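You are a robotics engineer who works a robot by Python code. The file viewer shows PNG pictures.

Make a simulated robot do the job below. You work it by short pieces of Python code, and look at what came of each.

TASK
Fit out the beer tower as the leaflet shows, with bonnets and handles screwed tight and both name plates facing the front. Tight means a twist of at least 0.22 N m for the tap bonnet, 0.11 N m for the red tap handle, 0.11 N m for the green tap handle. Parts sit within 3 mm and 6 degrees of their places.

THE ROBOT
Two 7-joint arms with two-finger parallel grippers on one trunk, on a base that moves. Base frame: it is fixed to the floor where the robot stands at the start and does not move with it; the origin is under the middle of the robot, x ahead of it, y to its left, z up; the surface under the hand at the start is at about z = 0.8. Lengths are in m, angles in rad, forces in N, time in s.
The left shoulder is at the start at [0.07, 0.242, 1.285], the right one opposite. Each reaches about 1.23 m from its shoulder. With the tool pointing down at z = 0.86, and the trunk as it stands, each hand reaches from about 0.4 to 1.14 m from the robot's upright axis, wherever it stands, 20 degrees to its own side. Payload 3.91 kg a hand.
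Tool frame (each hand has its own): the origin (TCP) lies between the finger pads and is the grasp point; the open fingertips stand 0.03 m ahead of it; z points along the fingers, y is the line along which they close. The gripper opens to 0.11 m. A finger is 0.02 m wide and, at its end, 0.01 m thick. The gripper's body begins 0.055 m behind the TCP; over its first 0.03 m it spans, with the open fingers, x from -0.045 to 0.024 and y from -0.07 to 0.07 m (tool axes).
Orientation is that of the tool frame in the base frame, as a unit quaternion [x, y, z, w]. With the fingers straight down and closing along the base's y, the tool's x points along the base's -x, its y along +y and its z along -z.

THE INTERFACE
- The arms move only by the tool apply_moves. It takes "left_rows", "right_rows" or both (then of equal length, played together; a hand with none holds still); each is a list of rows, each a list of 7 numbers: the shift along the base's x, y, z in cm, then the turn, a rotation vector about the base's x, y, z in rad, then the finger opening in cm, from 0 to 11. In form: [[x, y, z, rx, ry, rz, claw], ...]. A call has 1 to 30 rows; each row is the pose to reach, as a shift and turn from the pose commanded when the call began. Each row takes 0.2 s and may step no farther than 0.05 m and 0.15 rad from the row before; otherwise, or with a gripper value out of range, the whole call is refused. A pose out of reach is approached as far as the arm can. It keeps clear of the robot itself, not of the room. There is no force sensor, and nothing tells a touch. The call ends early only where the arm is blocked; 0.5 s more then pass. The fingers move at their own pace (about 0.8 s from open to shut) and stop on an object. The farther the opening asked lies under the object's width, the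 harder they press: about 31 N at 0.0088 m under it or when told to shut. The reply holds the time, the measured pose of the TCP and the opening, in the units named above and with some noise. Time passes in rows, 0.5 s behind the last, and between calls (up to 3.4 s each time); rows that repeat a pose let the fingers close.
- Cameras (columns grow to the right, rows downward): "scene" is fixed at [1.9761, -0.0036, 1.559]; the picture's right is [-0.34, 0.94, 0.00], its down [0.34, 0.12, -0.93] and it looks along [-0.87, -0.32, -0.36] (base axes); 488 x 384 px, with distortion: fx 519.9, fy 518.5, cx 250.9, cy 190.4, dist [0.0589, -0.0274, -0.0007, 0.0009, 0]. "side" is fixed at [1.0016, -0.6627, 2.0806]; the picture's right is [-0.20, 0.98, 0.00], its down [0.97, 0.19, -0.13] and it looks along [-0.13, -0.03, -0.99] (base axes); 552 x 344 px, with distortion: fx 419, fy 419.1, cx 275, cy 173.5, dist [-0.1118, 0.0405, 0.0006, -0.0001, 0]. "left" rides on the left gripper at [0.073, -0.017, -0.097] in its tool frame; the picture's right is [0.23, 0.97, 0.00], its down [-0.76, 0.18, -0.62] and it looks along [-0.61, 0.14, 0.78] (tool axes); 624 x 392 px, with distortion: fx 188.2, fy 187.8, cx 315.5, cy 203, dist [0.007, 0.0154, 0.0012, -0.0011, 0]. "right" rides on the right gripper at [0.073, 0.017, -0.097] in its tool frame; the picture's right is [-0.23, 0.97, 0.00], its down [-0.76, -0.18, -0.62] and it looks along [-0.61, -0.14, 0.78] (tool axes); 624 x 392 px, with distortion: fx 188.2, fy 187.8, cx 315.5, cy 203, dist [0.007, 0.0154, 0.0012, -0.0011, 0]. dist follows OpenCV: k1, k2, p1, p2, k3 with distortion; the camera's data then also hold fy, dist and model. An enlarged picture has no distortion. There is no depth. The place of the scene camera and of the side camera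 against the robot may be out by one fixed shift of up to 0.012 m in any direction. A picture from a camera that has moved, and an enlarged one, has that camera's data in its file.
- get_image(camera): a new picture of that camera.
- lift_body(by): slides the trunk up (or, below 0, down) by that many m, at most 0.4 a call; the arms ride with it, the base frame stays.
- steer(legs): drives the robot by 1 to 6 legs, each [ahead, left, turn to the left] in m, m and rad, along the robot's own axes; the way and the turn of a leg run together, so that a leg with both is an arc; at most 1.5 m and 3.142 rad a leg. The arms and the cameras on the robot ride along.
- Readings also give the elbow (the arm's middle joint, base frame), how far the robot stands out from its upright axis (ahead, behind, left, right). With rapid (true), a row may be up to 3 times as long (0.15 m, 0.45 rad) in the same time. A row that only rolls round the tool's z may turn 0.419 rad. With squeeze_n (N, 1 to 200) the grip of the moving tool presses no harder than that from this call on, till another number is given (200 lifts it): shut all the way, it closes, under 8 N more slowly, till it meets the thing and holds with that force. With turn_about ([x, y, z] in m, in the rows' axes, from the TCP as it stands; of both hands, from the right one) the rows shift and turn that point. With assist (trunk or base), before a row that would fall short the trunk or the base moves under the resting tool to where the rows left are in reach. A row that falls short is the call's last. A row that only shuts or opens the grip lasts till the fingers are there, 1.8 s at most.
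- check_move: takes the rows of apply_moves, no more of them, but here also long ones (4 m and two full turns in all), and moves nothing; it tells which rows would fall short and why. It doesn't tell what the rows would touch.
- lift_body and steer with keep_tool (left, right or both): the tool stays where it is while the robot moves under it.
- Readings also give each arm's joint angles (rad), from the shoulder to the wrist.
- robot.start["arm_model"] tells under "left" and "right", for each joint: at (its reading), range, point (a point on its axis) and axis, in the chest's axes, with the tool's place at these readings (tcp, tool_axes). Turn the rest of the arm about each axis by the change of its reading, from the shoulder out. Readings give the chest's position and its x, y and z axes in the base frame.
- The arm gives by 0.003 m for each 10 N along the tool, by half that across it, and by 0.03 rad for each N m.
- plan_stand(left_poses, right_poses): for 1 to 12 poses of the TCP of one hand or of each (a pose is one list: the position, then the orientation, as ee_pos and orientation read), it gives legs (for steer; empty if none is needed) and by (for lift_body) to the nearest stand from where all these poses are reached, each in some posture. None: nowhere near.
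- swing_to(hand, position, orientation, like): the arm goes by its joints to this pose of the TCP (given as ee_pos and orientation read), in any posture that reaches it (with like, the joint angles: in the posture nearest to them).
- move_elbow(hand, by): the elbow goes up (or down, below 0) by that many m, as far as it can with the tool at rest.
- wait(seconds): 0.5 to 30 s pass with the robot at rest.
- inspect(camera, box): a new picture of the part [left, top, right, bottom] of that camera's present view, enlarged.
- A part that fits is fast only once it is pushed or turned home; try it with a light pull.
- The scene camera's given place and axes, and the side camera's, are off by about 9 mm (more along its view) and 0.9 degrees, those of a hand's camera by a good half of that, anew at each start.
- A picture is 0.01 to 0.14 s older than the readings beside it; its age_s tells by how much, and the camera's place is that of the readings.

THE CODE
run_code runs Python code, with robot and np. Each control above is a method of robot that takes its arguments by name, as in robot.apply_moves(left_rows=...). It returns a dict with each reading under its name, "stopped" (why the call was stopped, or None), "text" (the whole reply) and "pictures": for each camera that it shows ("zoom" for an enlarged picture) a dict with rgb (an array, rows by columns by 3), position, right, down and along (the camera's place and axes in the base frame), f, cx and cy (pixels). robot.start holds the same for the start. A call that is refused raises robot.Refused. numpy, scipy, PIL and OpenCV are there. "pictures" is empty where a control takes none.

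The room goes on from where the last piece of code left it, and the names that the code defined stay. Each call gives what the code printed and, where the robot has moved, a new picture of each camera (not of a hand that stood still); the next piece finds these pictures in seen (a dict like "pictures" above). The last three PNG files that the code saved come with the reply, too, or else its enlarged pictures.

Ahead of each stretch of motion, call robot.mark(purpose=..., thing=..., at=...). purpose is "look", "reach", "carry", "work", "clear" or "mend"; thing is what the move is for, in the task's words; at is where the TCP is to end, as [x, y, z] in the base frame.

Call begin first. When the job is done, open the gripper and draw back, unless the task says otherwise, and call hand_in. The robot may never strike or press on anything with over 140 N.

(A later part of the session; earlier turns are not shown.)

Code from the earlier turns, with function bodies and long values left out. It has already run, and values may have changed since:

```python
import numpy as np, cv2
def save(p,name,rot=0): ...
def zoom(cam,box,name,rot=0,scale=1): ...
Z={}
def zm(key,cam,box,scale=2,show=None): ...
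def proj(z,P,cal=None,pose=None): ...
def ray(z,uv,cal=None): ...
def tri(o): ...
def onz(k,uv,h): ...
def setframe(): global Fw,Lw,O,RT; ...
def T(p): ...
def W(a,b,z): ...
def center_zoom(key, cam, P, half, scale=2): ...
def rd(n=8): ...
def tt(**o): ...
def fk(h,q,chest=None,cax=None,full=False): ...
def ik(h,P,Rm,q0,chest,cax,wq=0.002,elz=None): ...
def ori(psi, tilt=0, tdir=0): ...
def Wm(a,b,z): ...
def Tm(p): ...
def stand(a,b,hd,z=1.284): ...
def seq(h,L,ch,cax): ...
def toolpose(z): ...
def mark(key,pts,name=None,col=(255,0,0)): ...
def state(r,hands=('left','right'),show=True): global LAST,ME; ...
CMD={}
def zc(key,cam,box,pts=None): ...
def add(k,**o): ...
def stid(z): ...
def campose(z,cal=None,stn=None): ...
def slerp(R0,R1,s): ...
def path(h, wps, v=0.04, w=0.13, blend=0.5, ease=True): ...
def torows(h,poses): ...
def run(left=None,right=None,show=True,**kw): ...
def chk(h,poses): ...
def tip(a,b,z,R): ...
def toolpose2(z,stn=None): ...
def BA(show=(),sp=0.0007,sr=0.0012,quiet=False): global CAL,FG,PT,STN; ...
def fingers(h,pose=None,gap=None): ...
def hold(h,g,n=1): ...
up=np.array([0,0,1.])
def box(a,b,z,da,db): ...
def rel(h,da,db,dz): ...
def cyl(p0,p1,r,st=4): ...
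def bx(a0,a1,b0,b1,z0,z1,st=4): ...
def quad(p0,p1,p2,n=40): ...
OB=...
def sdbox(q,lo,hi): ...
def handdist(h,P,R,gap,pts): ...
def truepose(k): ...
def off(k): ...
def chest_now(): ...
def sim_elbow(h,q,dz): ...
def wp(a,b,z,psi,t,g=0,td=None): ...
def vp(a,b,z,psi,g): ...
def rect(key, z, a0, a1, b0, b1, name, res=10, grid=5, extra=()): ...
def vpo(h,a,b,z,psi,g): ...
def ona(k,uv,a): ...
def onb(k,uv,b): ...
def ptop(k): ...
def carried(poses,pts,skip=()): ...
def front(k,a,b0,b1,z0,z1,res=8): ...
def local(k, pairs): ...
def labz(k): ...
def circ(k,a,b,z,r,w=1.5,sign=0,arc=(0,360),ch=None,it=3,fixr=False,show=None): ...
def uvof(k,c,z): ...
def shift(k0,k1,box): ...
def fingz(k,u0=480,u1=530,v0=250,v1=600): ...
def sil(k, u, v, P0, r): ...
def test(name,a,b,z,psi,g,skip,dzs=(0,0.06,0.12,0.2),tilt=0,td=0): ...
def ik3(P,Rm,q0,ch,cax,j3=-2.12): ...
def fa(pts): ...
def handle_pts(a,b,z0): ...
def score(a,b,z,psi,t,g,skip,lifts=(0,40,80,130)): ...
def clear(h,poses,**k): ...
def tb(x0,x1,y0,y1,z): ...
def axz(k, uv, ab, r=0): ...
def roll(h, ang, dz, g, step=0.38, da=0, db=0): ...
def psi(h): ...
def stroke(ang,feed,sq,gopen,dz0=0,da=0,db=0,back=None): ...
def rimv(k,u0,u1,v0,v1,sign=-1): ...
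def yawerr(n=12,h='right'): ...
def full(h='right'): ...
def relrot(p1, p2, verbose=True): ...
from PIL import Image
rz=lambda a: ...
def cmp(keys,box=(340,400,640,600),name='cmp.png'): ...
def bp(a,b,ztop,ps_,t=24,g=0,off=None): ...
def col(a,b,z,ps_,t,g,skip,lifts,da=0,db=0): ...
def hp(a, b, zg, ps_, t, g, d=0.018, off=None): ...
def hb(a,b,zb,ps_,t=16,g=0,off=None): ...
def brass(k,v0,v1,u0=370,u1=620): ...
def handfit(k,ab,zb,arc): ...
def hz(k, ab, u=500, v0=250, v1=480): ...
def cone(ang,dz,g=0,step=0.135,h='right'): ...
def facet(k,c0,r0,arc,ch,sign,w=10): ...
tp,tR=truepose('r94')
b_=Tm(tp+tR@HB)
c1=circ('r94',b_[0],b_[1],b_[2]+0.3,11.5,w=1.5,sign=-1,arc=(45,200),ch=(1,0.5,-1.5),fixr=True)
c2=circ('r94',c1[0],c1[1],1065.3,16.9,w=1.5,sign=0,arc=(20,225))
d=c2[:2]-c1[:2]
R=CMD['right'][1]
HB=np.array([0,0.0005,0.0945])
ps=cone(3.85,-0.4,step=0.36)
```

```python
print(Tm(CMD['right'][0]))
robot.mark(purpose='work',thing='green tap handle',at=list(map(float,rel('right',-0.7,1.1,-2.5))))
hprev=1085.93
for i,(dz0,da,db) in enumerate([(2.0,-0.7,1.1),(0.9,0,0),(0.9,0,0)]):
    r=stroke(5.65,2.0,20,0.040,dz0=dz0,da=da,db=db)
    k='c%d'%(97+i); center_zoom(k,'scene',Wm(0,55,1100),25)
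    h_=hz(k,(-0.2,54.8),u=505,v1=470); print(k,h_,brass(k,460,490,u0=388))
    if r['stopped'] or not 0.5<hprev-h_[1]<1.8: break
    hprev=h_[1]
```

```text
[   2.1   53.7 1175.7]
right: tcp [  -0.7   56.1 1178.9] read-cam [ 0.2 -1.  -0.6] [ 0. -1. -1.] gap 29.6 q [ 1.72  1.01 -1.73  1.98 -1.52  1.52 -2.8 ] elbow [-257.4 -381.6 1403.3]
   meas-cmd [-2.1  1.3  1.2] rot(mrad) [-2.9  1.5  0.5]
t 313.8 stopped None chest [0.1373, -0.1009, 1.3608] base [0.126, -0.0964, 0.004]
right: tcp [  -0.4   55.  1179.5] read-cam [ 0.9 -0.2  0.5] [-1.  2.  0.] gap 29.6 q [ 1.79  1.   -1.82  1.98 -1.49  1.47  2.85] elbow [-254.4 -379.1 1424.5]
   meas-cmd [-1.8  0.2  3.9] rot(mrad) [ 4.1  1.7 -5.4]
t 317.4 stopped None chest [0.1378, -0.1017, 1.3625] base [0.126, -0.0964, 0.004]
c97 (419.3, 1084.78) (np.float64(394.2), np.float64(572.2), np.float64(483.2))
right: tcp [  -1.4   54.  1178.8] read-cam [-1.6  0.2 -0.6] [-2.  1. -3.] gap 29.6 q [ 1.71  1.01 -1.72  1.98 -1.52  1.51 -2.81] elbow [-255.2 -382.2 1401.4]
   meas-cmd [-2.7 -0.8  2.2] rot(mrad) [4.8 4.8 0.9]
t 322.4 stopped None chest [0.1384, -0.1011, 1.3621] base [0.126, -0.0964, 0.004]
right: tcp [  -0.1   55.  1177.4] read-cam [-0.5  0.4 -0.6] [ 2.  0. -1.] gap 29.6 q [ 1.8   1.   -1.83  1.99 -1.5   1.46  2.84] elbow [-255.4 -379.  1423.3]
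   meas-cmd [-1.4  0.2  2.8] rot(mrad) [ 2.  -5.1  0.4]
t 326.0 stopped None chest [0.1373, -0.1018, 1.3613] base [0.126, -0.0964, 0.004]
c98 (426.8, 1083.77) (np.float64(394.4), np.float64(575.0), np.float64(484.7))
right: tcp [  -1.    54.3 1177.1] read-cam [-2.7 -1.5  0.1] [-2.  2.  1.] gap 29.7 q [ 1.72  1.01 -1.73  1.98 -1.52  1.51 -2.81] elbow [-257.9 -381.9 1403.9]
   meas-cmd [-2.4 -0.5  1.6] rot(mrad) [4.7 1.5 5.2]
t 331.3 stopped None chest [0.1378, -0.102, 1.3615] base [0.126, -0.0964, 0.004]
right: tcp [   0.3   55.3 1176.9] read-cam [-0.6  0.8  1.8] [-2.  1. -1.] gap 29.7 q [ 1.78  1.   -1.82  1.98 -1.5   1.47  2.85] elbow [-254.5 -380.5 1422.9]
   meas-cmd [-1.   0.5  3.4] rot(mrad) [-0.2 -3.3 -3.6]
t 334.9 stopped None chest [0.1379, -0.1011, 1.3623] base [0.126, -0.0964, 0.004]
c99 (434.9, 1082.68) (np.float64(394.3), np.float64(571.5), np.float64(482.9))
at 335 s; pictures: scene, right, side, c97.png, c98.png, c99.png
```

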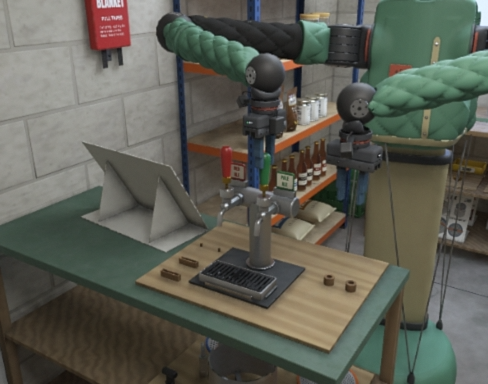

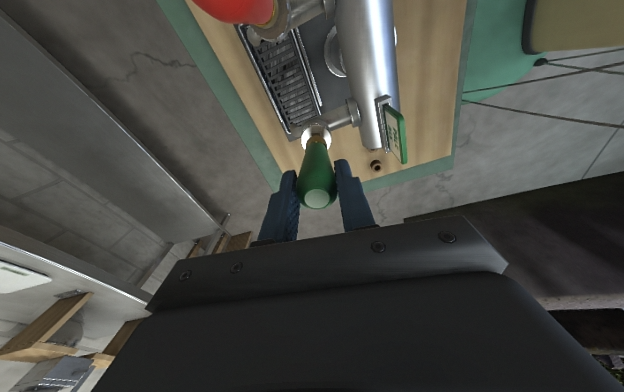

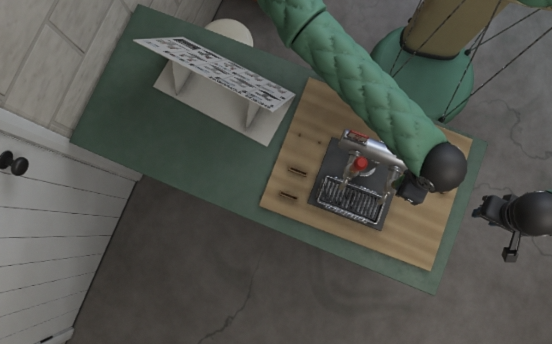

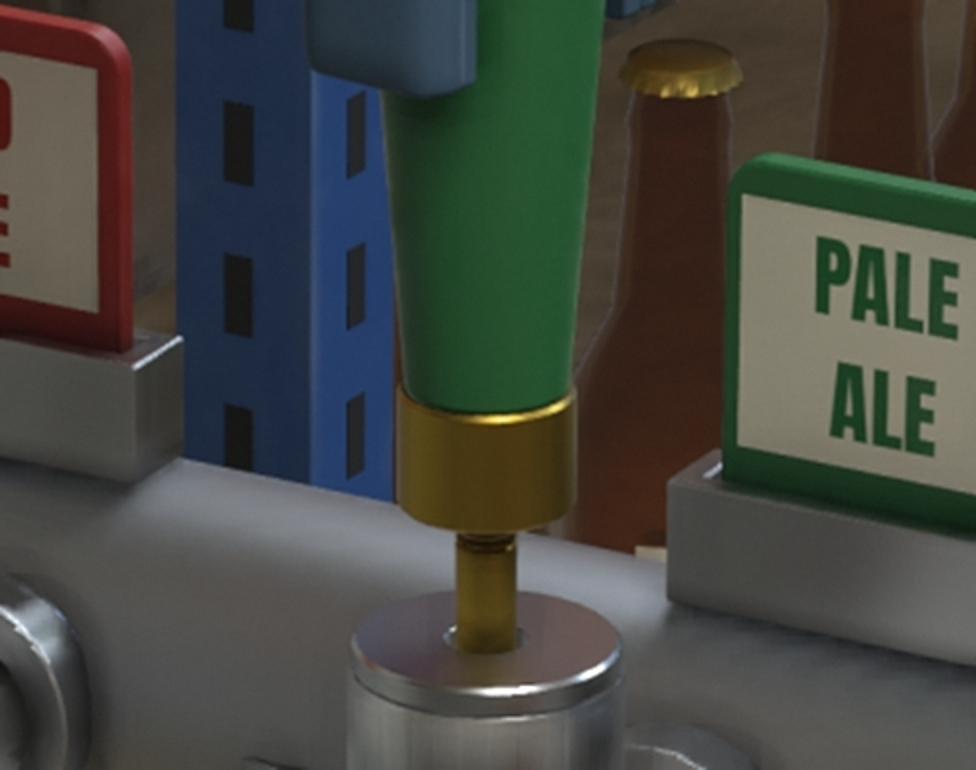

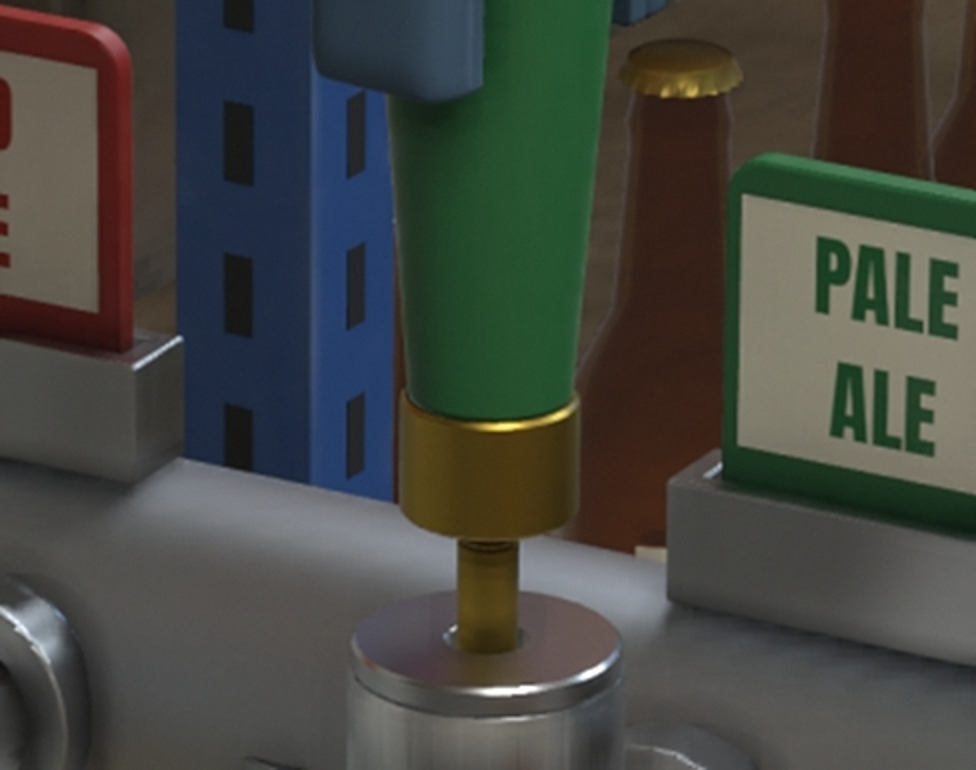

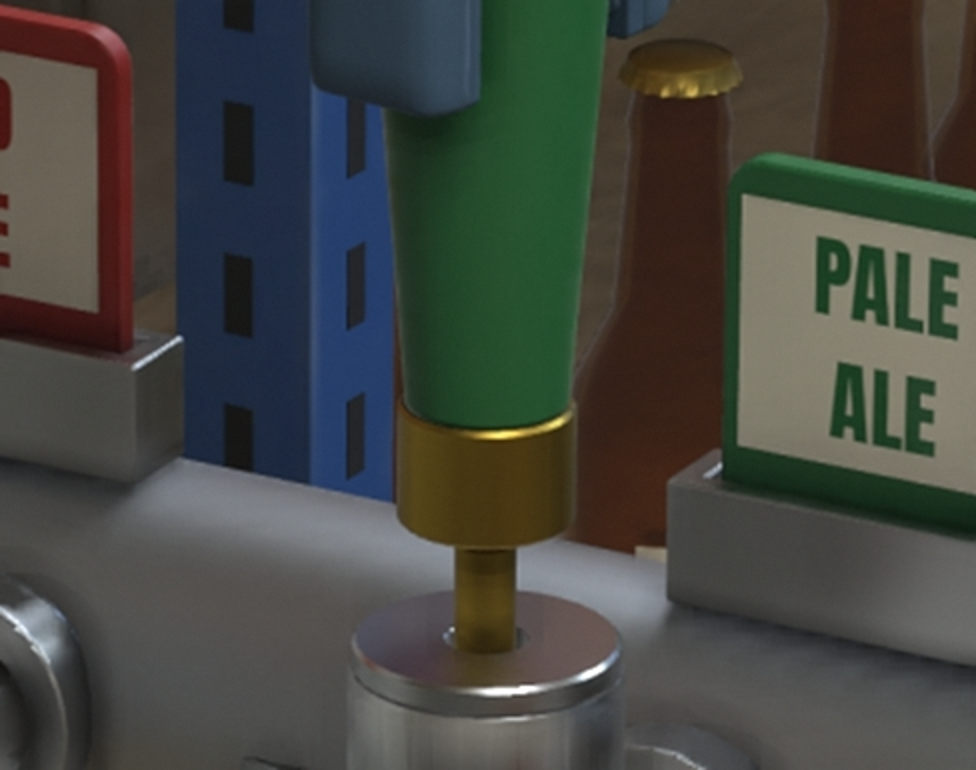

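```python
robot.mark(purpose='work',thing='green tap handle',at=list(map(float,rel('right',0,0,-0.7))))
run(right=hold('right',0.040,1),show=False)
ps=roll('right',-5.3,1.0,0.040,step=0.40)
ps=ps+[(ps[-1][0],ps[-1][1],0)]
run(right=ps,squeeze_n=200)
P0,R0=CMD['right']
angs=np.cumsum([0.2]+[0.38]*9+[0.34,0.28,0.22,0.16,0.12,0.08,0.05,0.03,0.02,0.01]); print(angs[-1])
r=run(right=[(P0-up*0.0017*min(1,a/3.0),rz(a)@R0,0) for a in angs])
center_zoom('c100','scene',Wm(0,55,1100),25); print(hz('c100',(-0.2,54.8),u=505,v1=480))
```

```text
right: tcp [  -0.1   53.4 1177.3] read-cam [-0.3  0.9  0.6] [ 0.  2. -1.] gap 29.3 q [ 1.72  1.01 -1.73  1.98 -1.52  1.51 -2.46] elbow [-254.7 -384.2 1403.6]
   meas-cmd [-1.4 -1.3  2.8] rot(mrad) [-1.2 -0.3  1.7]
t 339.5 stopped None chest [0.1382, -0.1012, 1.3621] base [0.126, -0.0964, 0.004]
4.929999999999999
right: tcp [  -1.3   55.8 1174.6] read-cam [-1.6 -1.  -0.8] [-0. -0. -2.] gap 29.4 q [ 1.79  1.   -1.82  1.98 -1.5   1.46  2.46] elbow [-251.3 -378.6 1420.7]
   meas-cmd [-2.6  1.   1.8] rot(mrad) [ 1.5 -1.5 12.3]
t 343.7 stopped None chest [0.138, -0.102, 1.3596] base [0.126, -0.0964, 0.004]
(441.3, 1081.8)
at 344 s; pictures: scene, right, side, c100.png
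```

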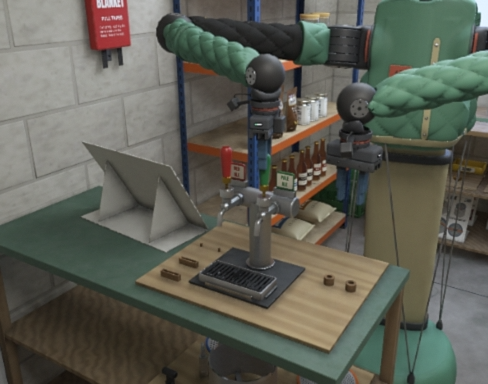

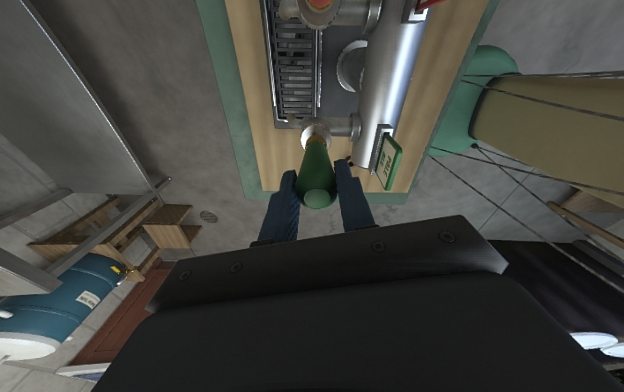

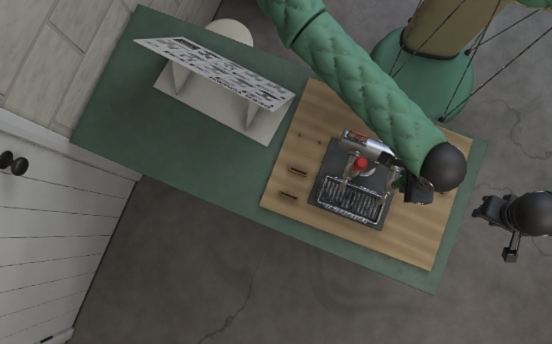

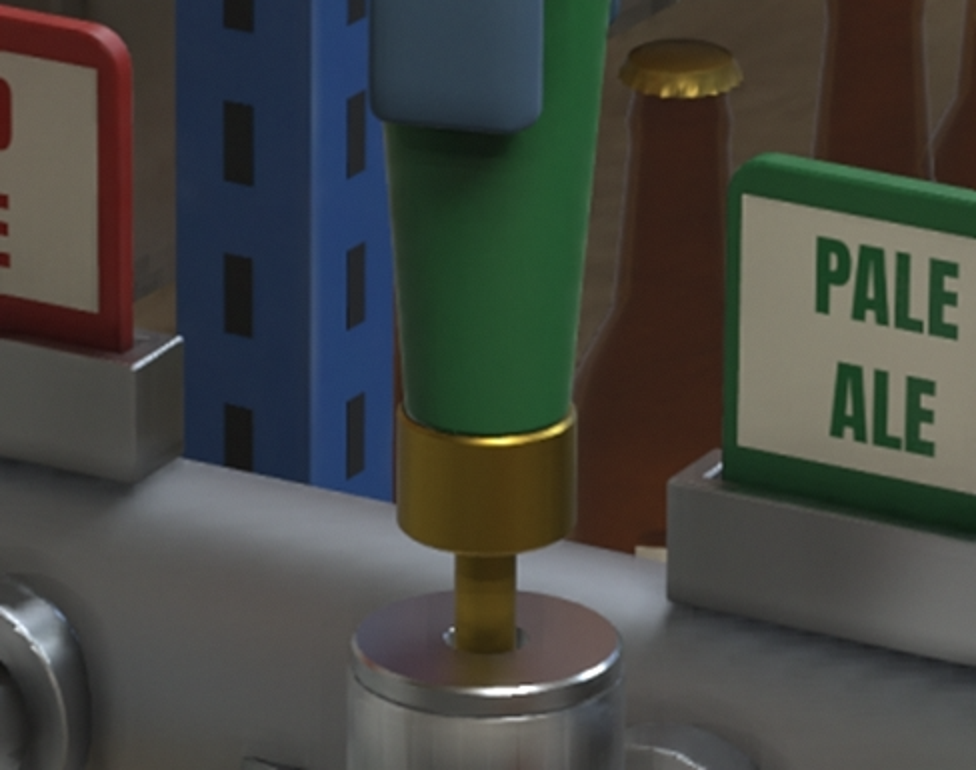

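```python
pc=full()
robot.mark(purpose='clear',thing='green tap handle',at=list(map(float,CMD['right'][0])))
r=run(right=hold('right',0.046,1))
pd=full(); relrot(pc,pd)
OB['hgrnT']=OB['hredT']+np.array([0.6,110.3,0])
pc_=Tm(CMD['right'][0]); p0=psi('right'); print(p0)
w=[vp(pc_[0],pc_[1],1225,p0,0.06), vp(-90,10,1265,p0,0.08), vp(-150,-30,1270,p0,0.08)]
ps=path('right',w,v=0.035,w=0.13,blend=0.5)
clear('right',ps,thr=60); chk('right',ps)
for P,R,g in ps: print(Tm(P+R[:,2]*0.03),round(g,3))
```

```text
right: tcp [  -0.5   56.2 1174.6] read-cam [ 0.3 -0.3  0.3] [ 0. -0. -4.] gap 46.3 q [ 1.79  1.   -1.82  1.98 -1.49  1.46  2.48] elbow [-253.3 -376.4 1422.7]
   meas-cmd [-1.9  1.4  1.8] rot(mrad) [ 3.4  2.2 -1.7]
t 344.6 stopped None chest [0.138, -0.102, 1.3596] base [0.126, -0.0964, 0.004]
n 202 rot mrad [  2.8   6.1 -13.9] shift mm [ 0.73 -0.73 -0.8 ] med res 0.4
-76.38931270552646
right 10 {'hgrnT': (7.8, 'finger', 0)}
   q min [ 1.79  1.   -1.81  1.97 -1.48  1.47  2.46] max [ 1.98  1.28 -1.72  2.28 -1.32  1.68  2.52] end elbow [-373. -475. 1428.]
10 rows: every row is in reach
[   1.4   54.8 1150.9] 0.047
[   1.4   54.8 1174.4] 0.051
[  -0.9   53.7 1207.5] 0.057
[ -15.1   46.7 1229.9] 0.063
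[ -40.7   34.2 1243.4] 0.069
[ -68.2   20.6 1255.3] 0.075
[ -95.6    5.4 1263.8] 0.079
[-124.2  -12.8 1267.8] 0.08
[-143.4  -25.6 1269.4] 0.08
[-150.  -30. 1270.] 0.08
at 345 s; pictures: scene, right, side
```

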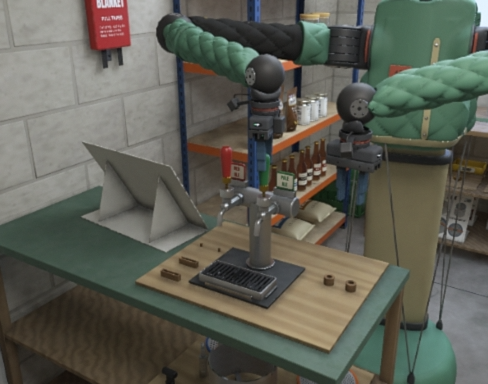

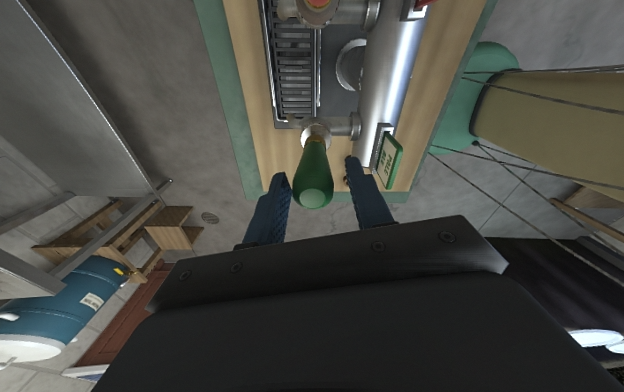

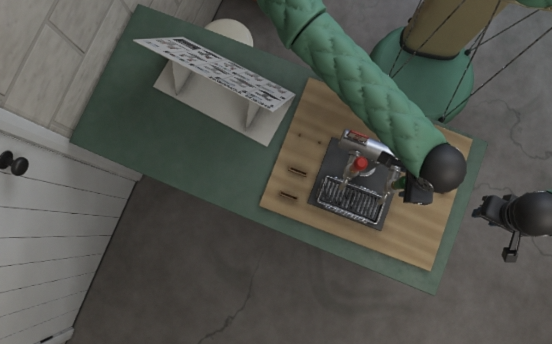

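```python
w=[vp(pc_[0],pc_[1],1225,p0,0.06), vp(-90,-10,1265,p0,0.08), vp(-170,-100,1270,p0,0.08)]
ps=path('right',w,v=0.038,w=0.13,blend=0.5)
clear('right',ps,thr=60)
robot.mark(purpose='clear',thing='green tap handle',at=list(map(float,ps[-1][0])))
r=run(right=ps)
center_zoom('c101','scene',Wm(-30,0,1090),62)
center_zoom('c102','scene',Wm(25,0,830),55)
center_zoom('s101','side',Wm(0,0,950),75)
```

```text
right 11 {'hgrnT': (7.8, 'finger', 0)}
   q min [ 1.79  1.   -1.81  1.97 -1.48  1.47  2.4 ] max [ 2.    1.44 -1.71  2.31 -1.34  1.74  2.47] end elbow [-442. -511. 1398.]
right: tcp [-171.7  -97.8 1302.1] read-cam [-0.6 -1.9  1.1] [-2.  1.  1.] gap 79.5 q [ 1.96  1.43 -1.67  2.32 -1.34  1.74  2.41] elbow [-447.7 -513.8 1401.9]
   meas-cmd [-1.7  2.2  2.1] rot(mrad) [-0.3  1.9 -1.4]
t 347.4 stopped None chest [0.1357, -0.1023, 1.363] base [0.126, -0.0964, 0.004]
at 347 s; pictures: scene, right, side, c101.png, c102.png, s101.png
```

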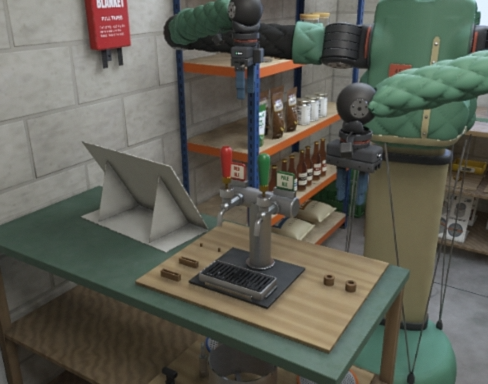

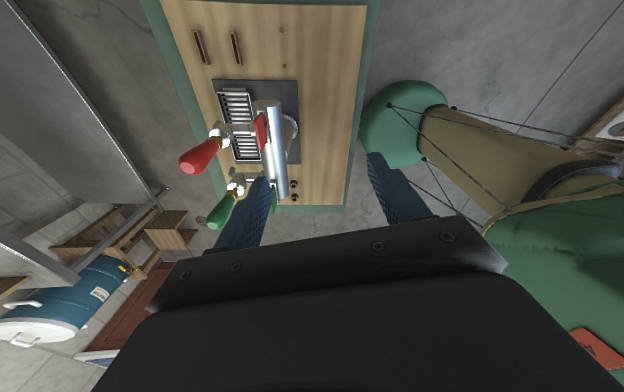

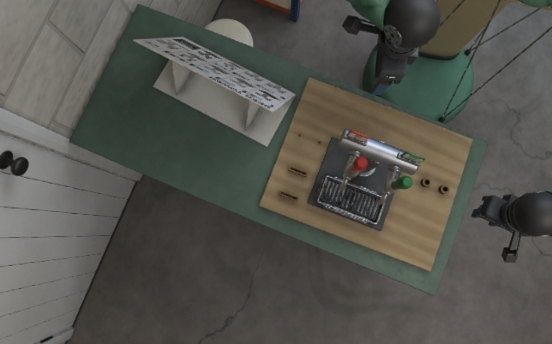

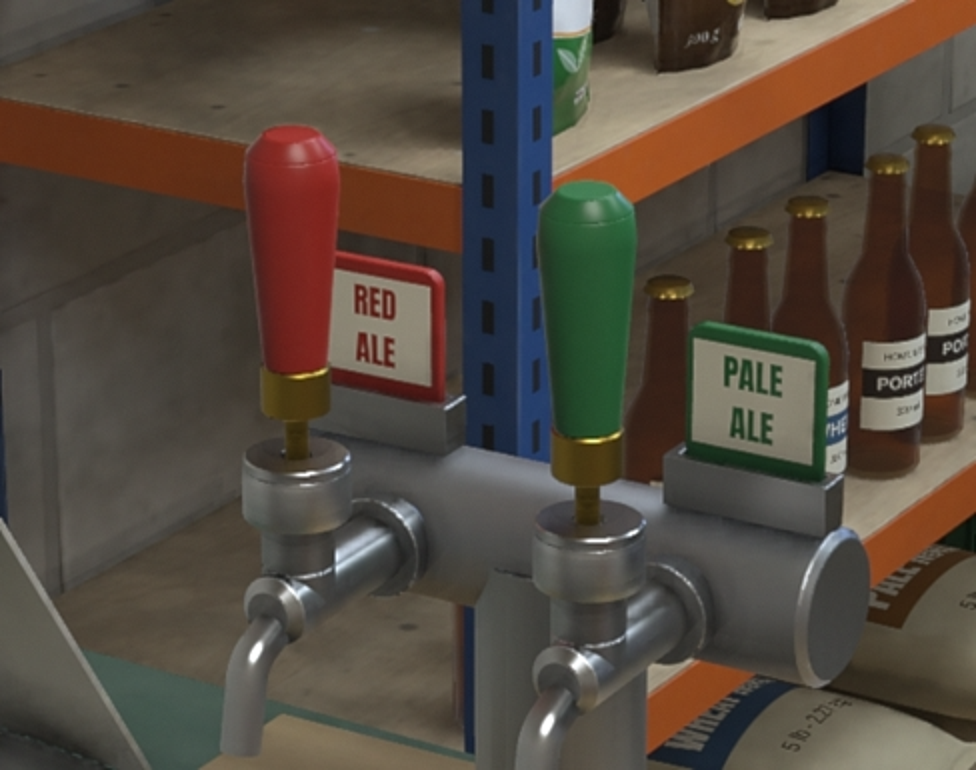

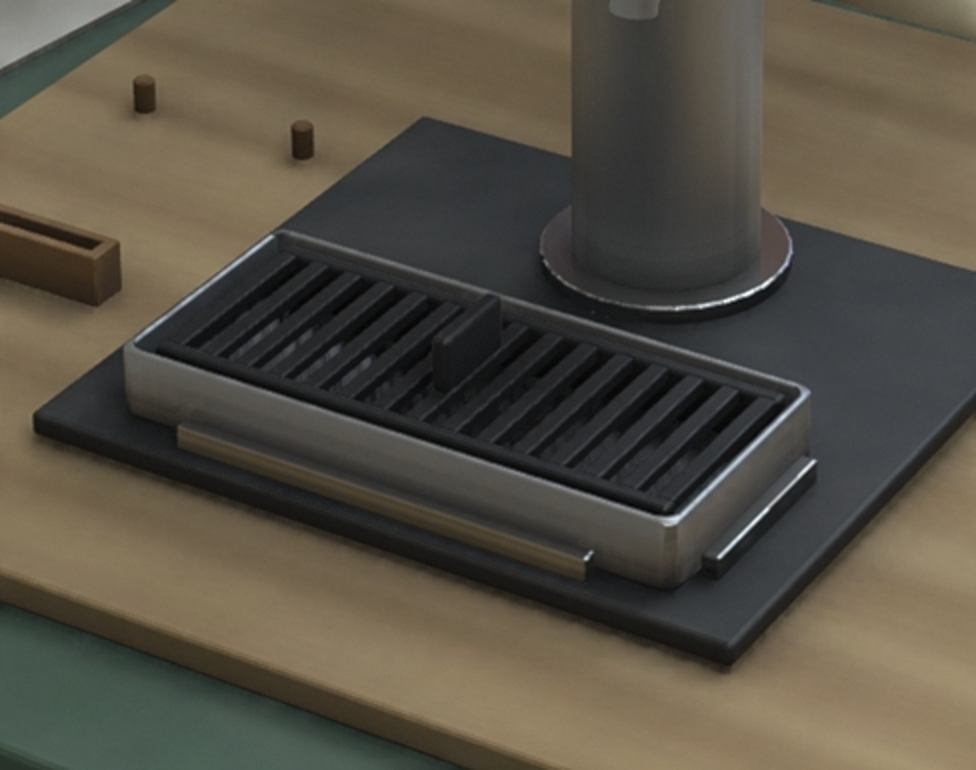

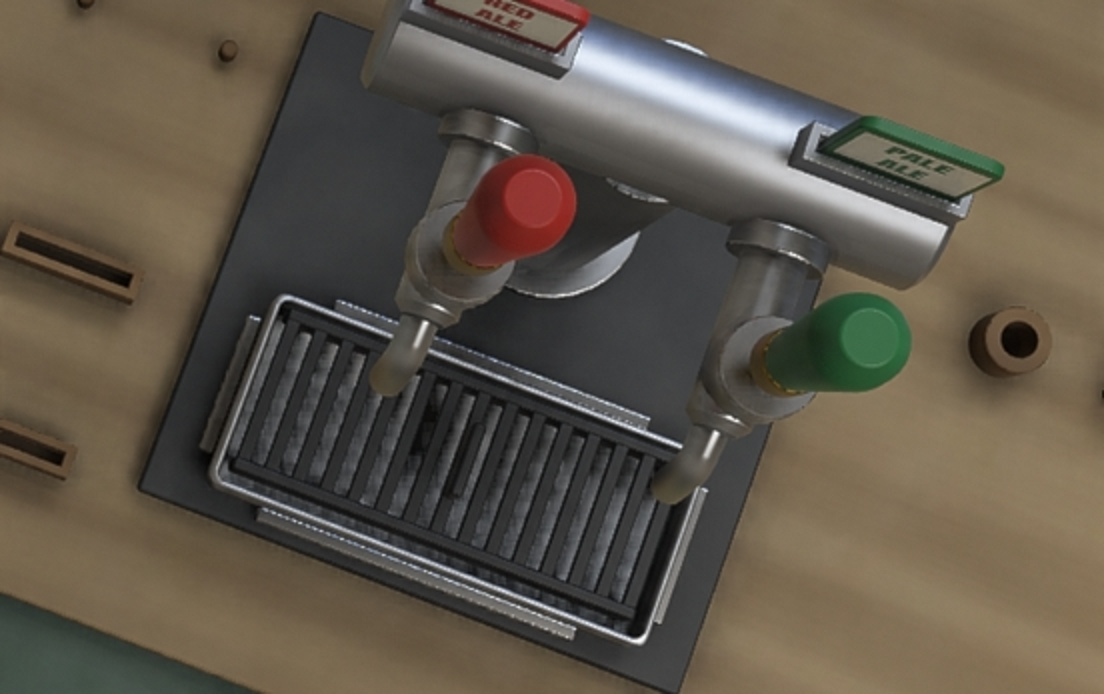

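```python
print({k:Tm(v).tolist() for k,v in PT.items()})
center_zoom('s102','side',Wm(30,0,835),46)
print(tt(c101=(293,134),s101=(534,197))); print(tt(c101=(588,190),s101=(868,336)))
```

```text
{'tapR': [-0.8, -55.0, 1052.5], 'tapL': [-0.1, 55.2, 1052.7], 'lev1': [-94.5, 201.7, 876.1], 'lev2': [-94.3, 261.5, 876.1], 'wasL': [-14.4, 201.4, 819.2], 'wasR': [128.0, -154.0, 818.7], 'bon1': [-137.5, -190.4, 832.7], 'bon2': [-35.9, -223.8, 832.4], 'hred': [-95.6, -148.4, 904.8], 'hgrn': [-96.6, -213.6, 904.1], 'pBR': [-125.5, -118.8, 818.3], 'pBL': [-124.3, 119.6, 817.3], 'pFR': [93.3, -119.2, 818.8], 'pFL': [93.6, 118.8, 818.7], 'bBL': [-282.7, 306.6, 809.0], 'bFR': [153.1, -252.5, 809.2], 'bBR': [-284.7, -251.5, 809.6], 'tBR': [-255.3, 83.8, 833.1], 'tBL': [-254.9, 270.6, 833.3], 'tFL': [-173.5, 270.3, 833.6], 'tFR': [-173.9, 84.4, 834.3], 'hR_BR': [-87.2, -101.0, 1059.7], 'hR_BL': [-87.3, -42.0, 1060.1], 'hR_FL': [-74.0, -41.9, 1060.2], 'hR_FR': [-73.9, -101.0, 1060.2], 'hL_BR': [-86.6, 43.0, 1060.2], 'hL_BL': [-87.0, 102.0, 1060.4], 'hL_FL': [-73.8, 101.9, 1060.6], 'hL_FR': [-73.5, 42.8, 1059.8], 'rB_R': [-7.2, -69.2, 827.3], 'rB_L': [-6.9, 69.8, 828.0], 'rF_R': [86.4, -69.4, 827.5], 'rF_L': [85.9, 69.2, 827.6], 'rR_B': [9.9, -99.1, 827.7], 'rR_F': [69.3, -99.4, 827.7], 'rL_B': [10.7, 98.8, 827.2], 'rL_F': [69.6, 99.1, 827.8], 'tabB': [-230.8, -122.9, 845.2], 'tabF': [-201.0, -122.8, 845.1], 'gBR': [-250.1, -209.9, 827.4], 'gBL': [-249.3, -35.7, 828.2], 'gFL': [-180.2, -35.6, 828.1]}
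[  -1.8  -54.3 1175. ] {'c101': [-0.0, 0.0], 's101': [0.0, -0.0]}
[ 0.8174 -0.5019  1.175 ]
[   2.2   54.8 1174.8] {'c101': [-1.0, 0.0], 's101': [1.0, -0.0]}
[ 0.8407 -0.3953  1.1748]
at 347 s; pictures: s102.png
```

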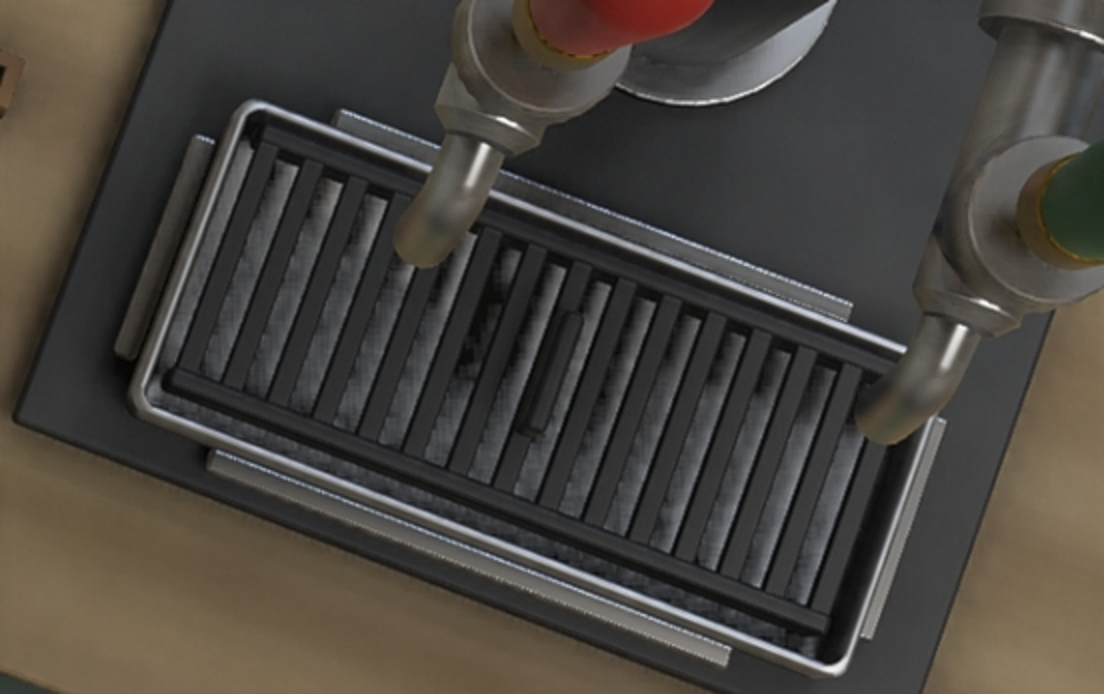

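```python
def prof(k,z,a0,a1,b0,b1,axis,res=10):
    im=np.array(rect(k,z,a0,a1,b0,b1,None,res=res,grid=10000)).astype(float).mean(2); return im.mean(axis)
ims=[]
for z in (842.5,839):
    ims.append(np.array(rect('s102',z,-12,92,-104,104,None,res=6)))
Image.fromarray(np.vstack(ims)).save('cmp.png')
rect('s102',839,66,86,10,70,'a.png',res=20,grid=2); rect('s102',839,-7,13,10,70,'b.png',res=20,grid=2)
Image.fromarray(np.vstack([np.array(Image.open('b.png')),np.array(Image.open('a.png'))])).save('c.png')
```

```text
at 347 s; pictures: a.png, b.png, c.png
```

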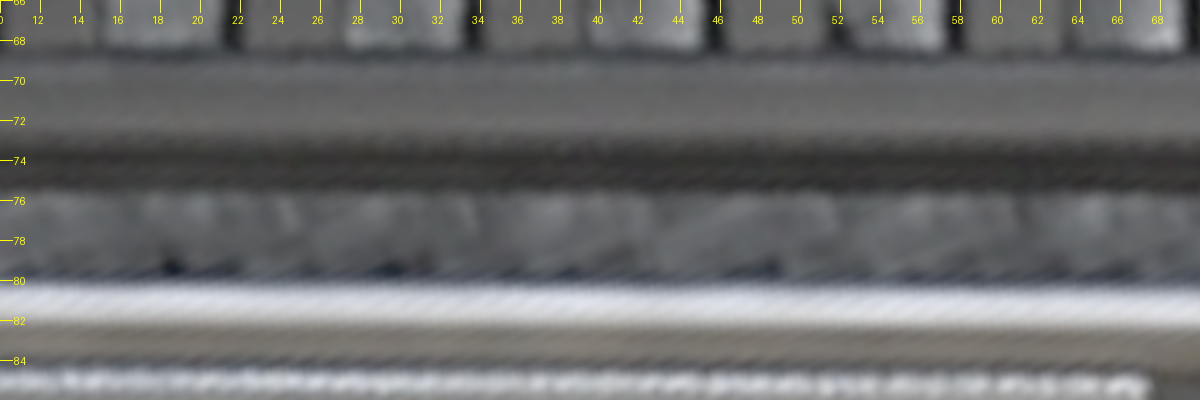

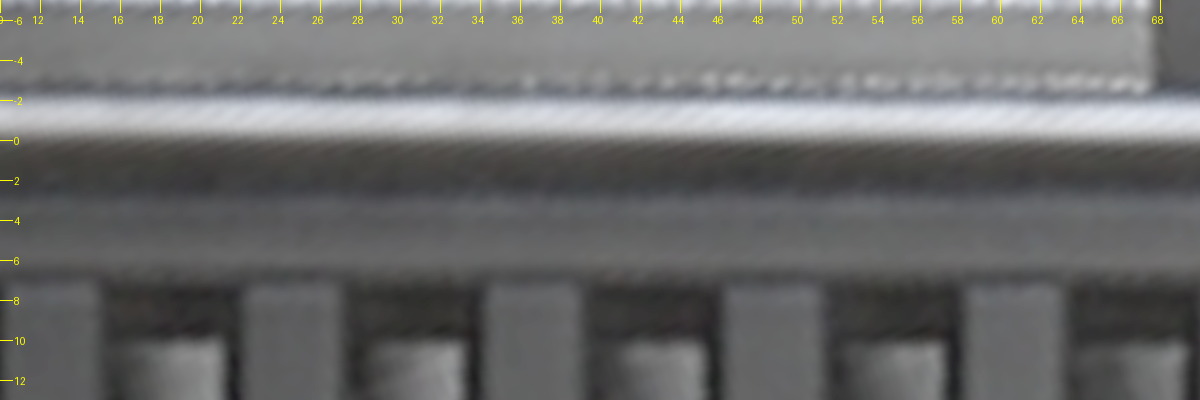

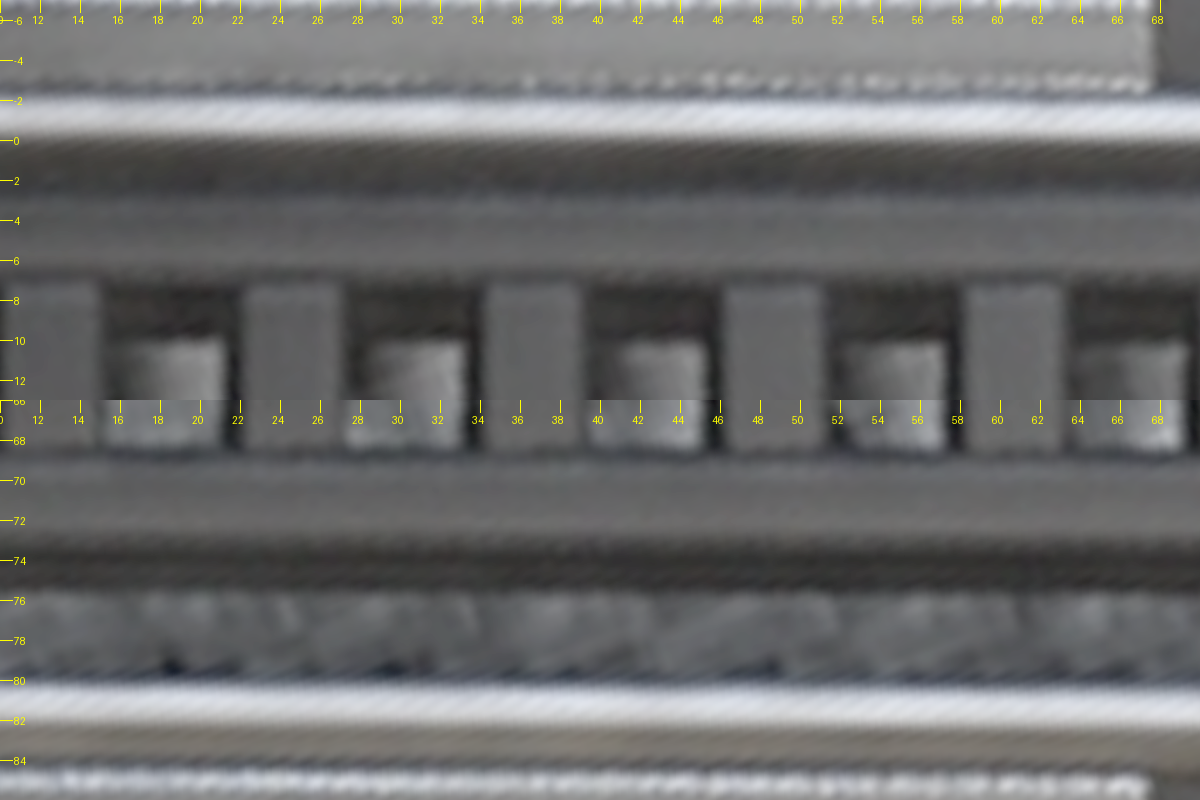

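```python
zc('r103','right',[195,75,305,165])
for k in ('s102','r103','r78','r61'):
    p,_=campose(Z[k]); print(k,Tm(p))
ims=[]
for k,(b0,b1) in (('s102',(-90,-50)),('r103',(-90,-50)),('r78',(0,40)),('r61',(10,50))):
    ims.append(np.array(rect(k,839,-10,92,b0,b1,None,res=9,grid=2)))
Image.fromarray(np.hstack(ims)).save('c.png')
ims=[np.array(rect('s102',839,30,60,b0,b1,None,res=16,grid=2)) for b0,b1 in((-104,-70),(70,104))]
Image.fromarray(np.hstack(ims)).save('b.png')
```

```text
s102 [ 204.4 -179.7 2085.7]
r103 [-170.1 -175.4 1404.2]
r78 [ -74.2  -84.7 1284.1]
r61 [ -73.3  -85.  1185.3]
at 347 s; pictures: r103.png, c.png, b.png
```

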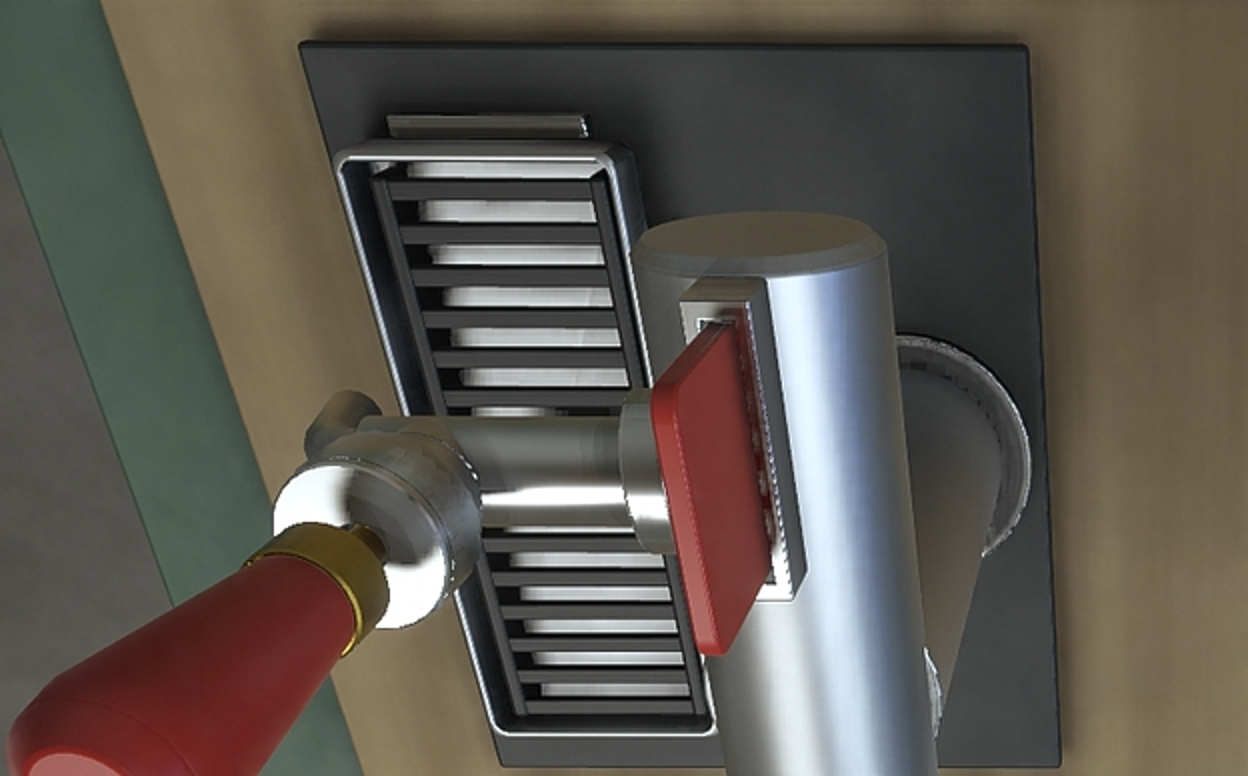

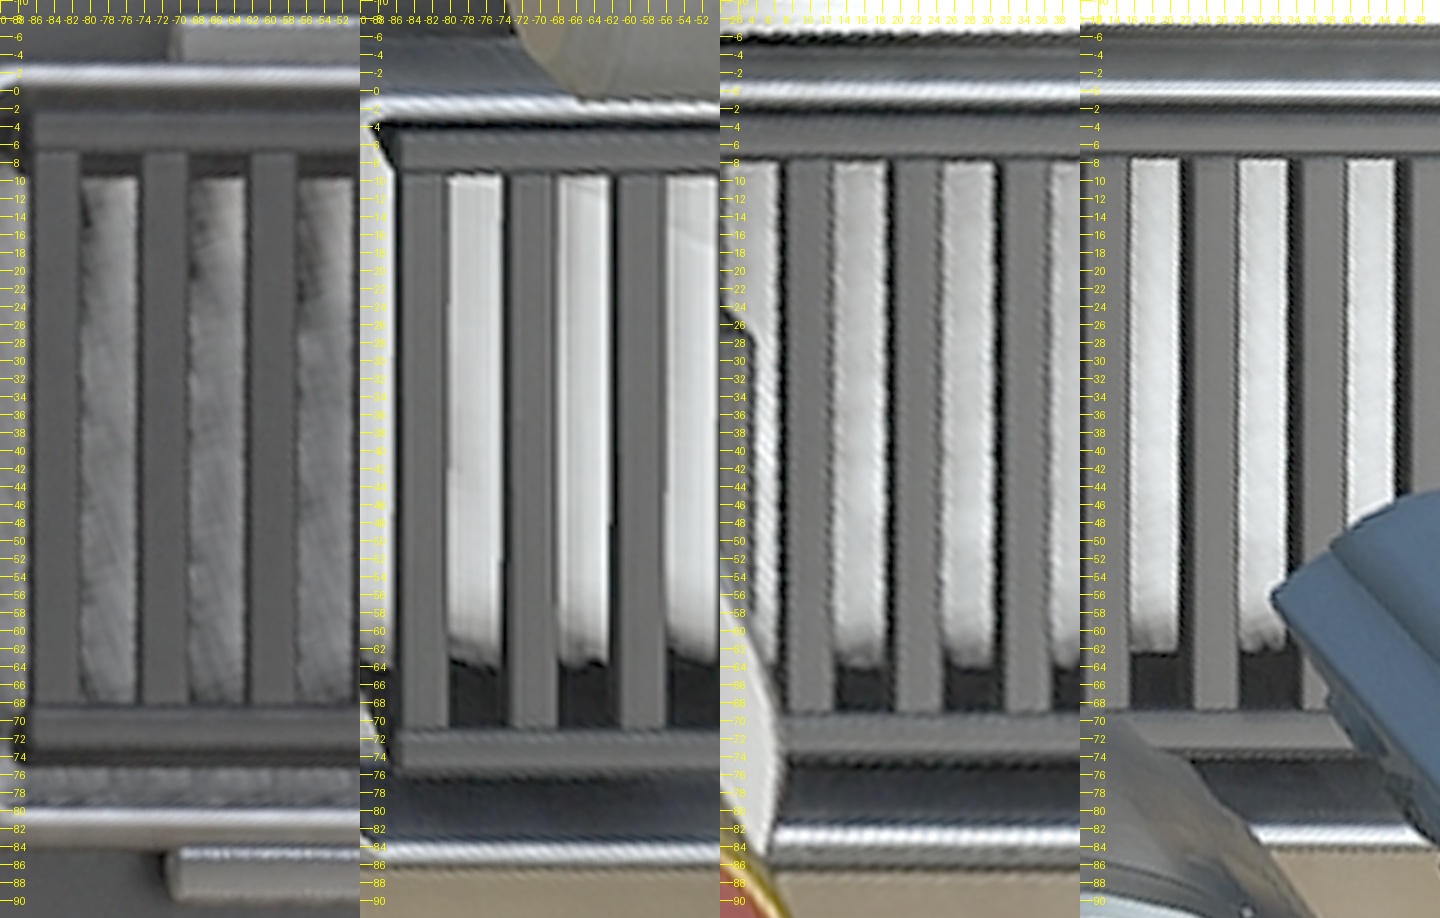

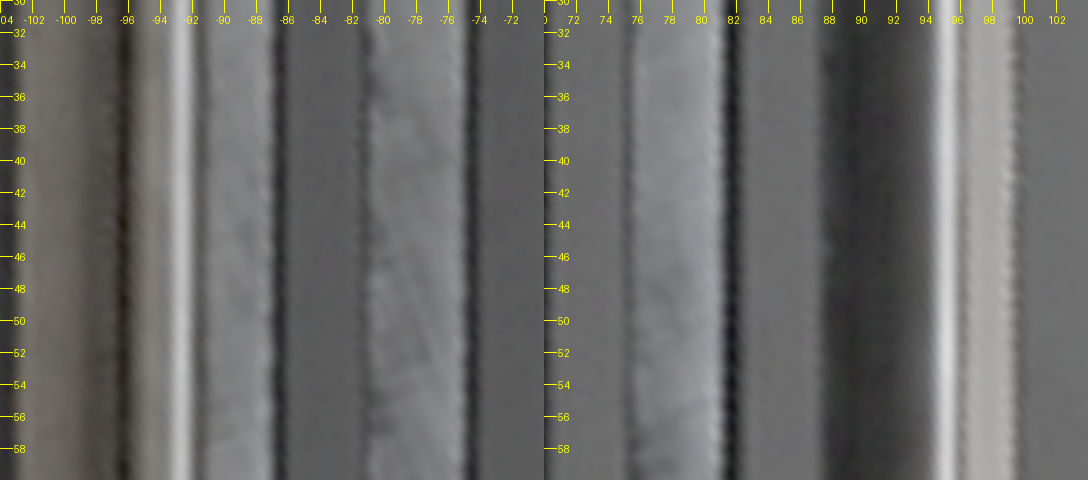

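Request:
hand_in()

```text
Handed in.
```

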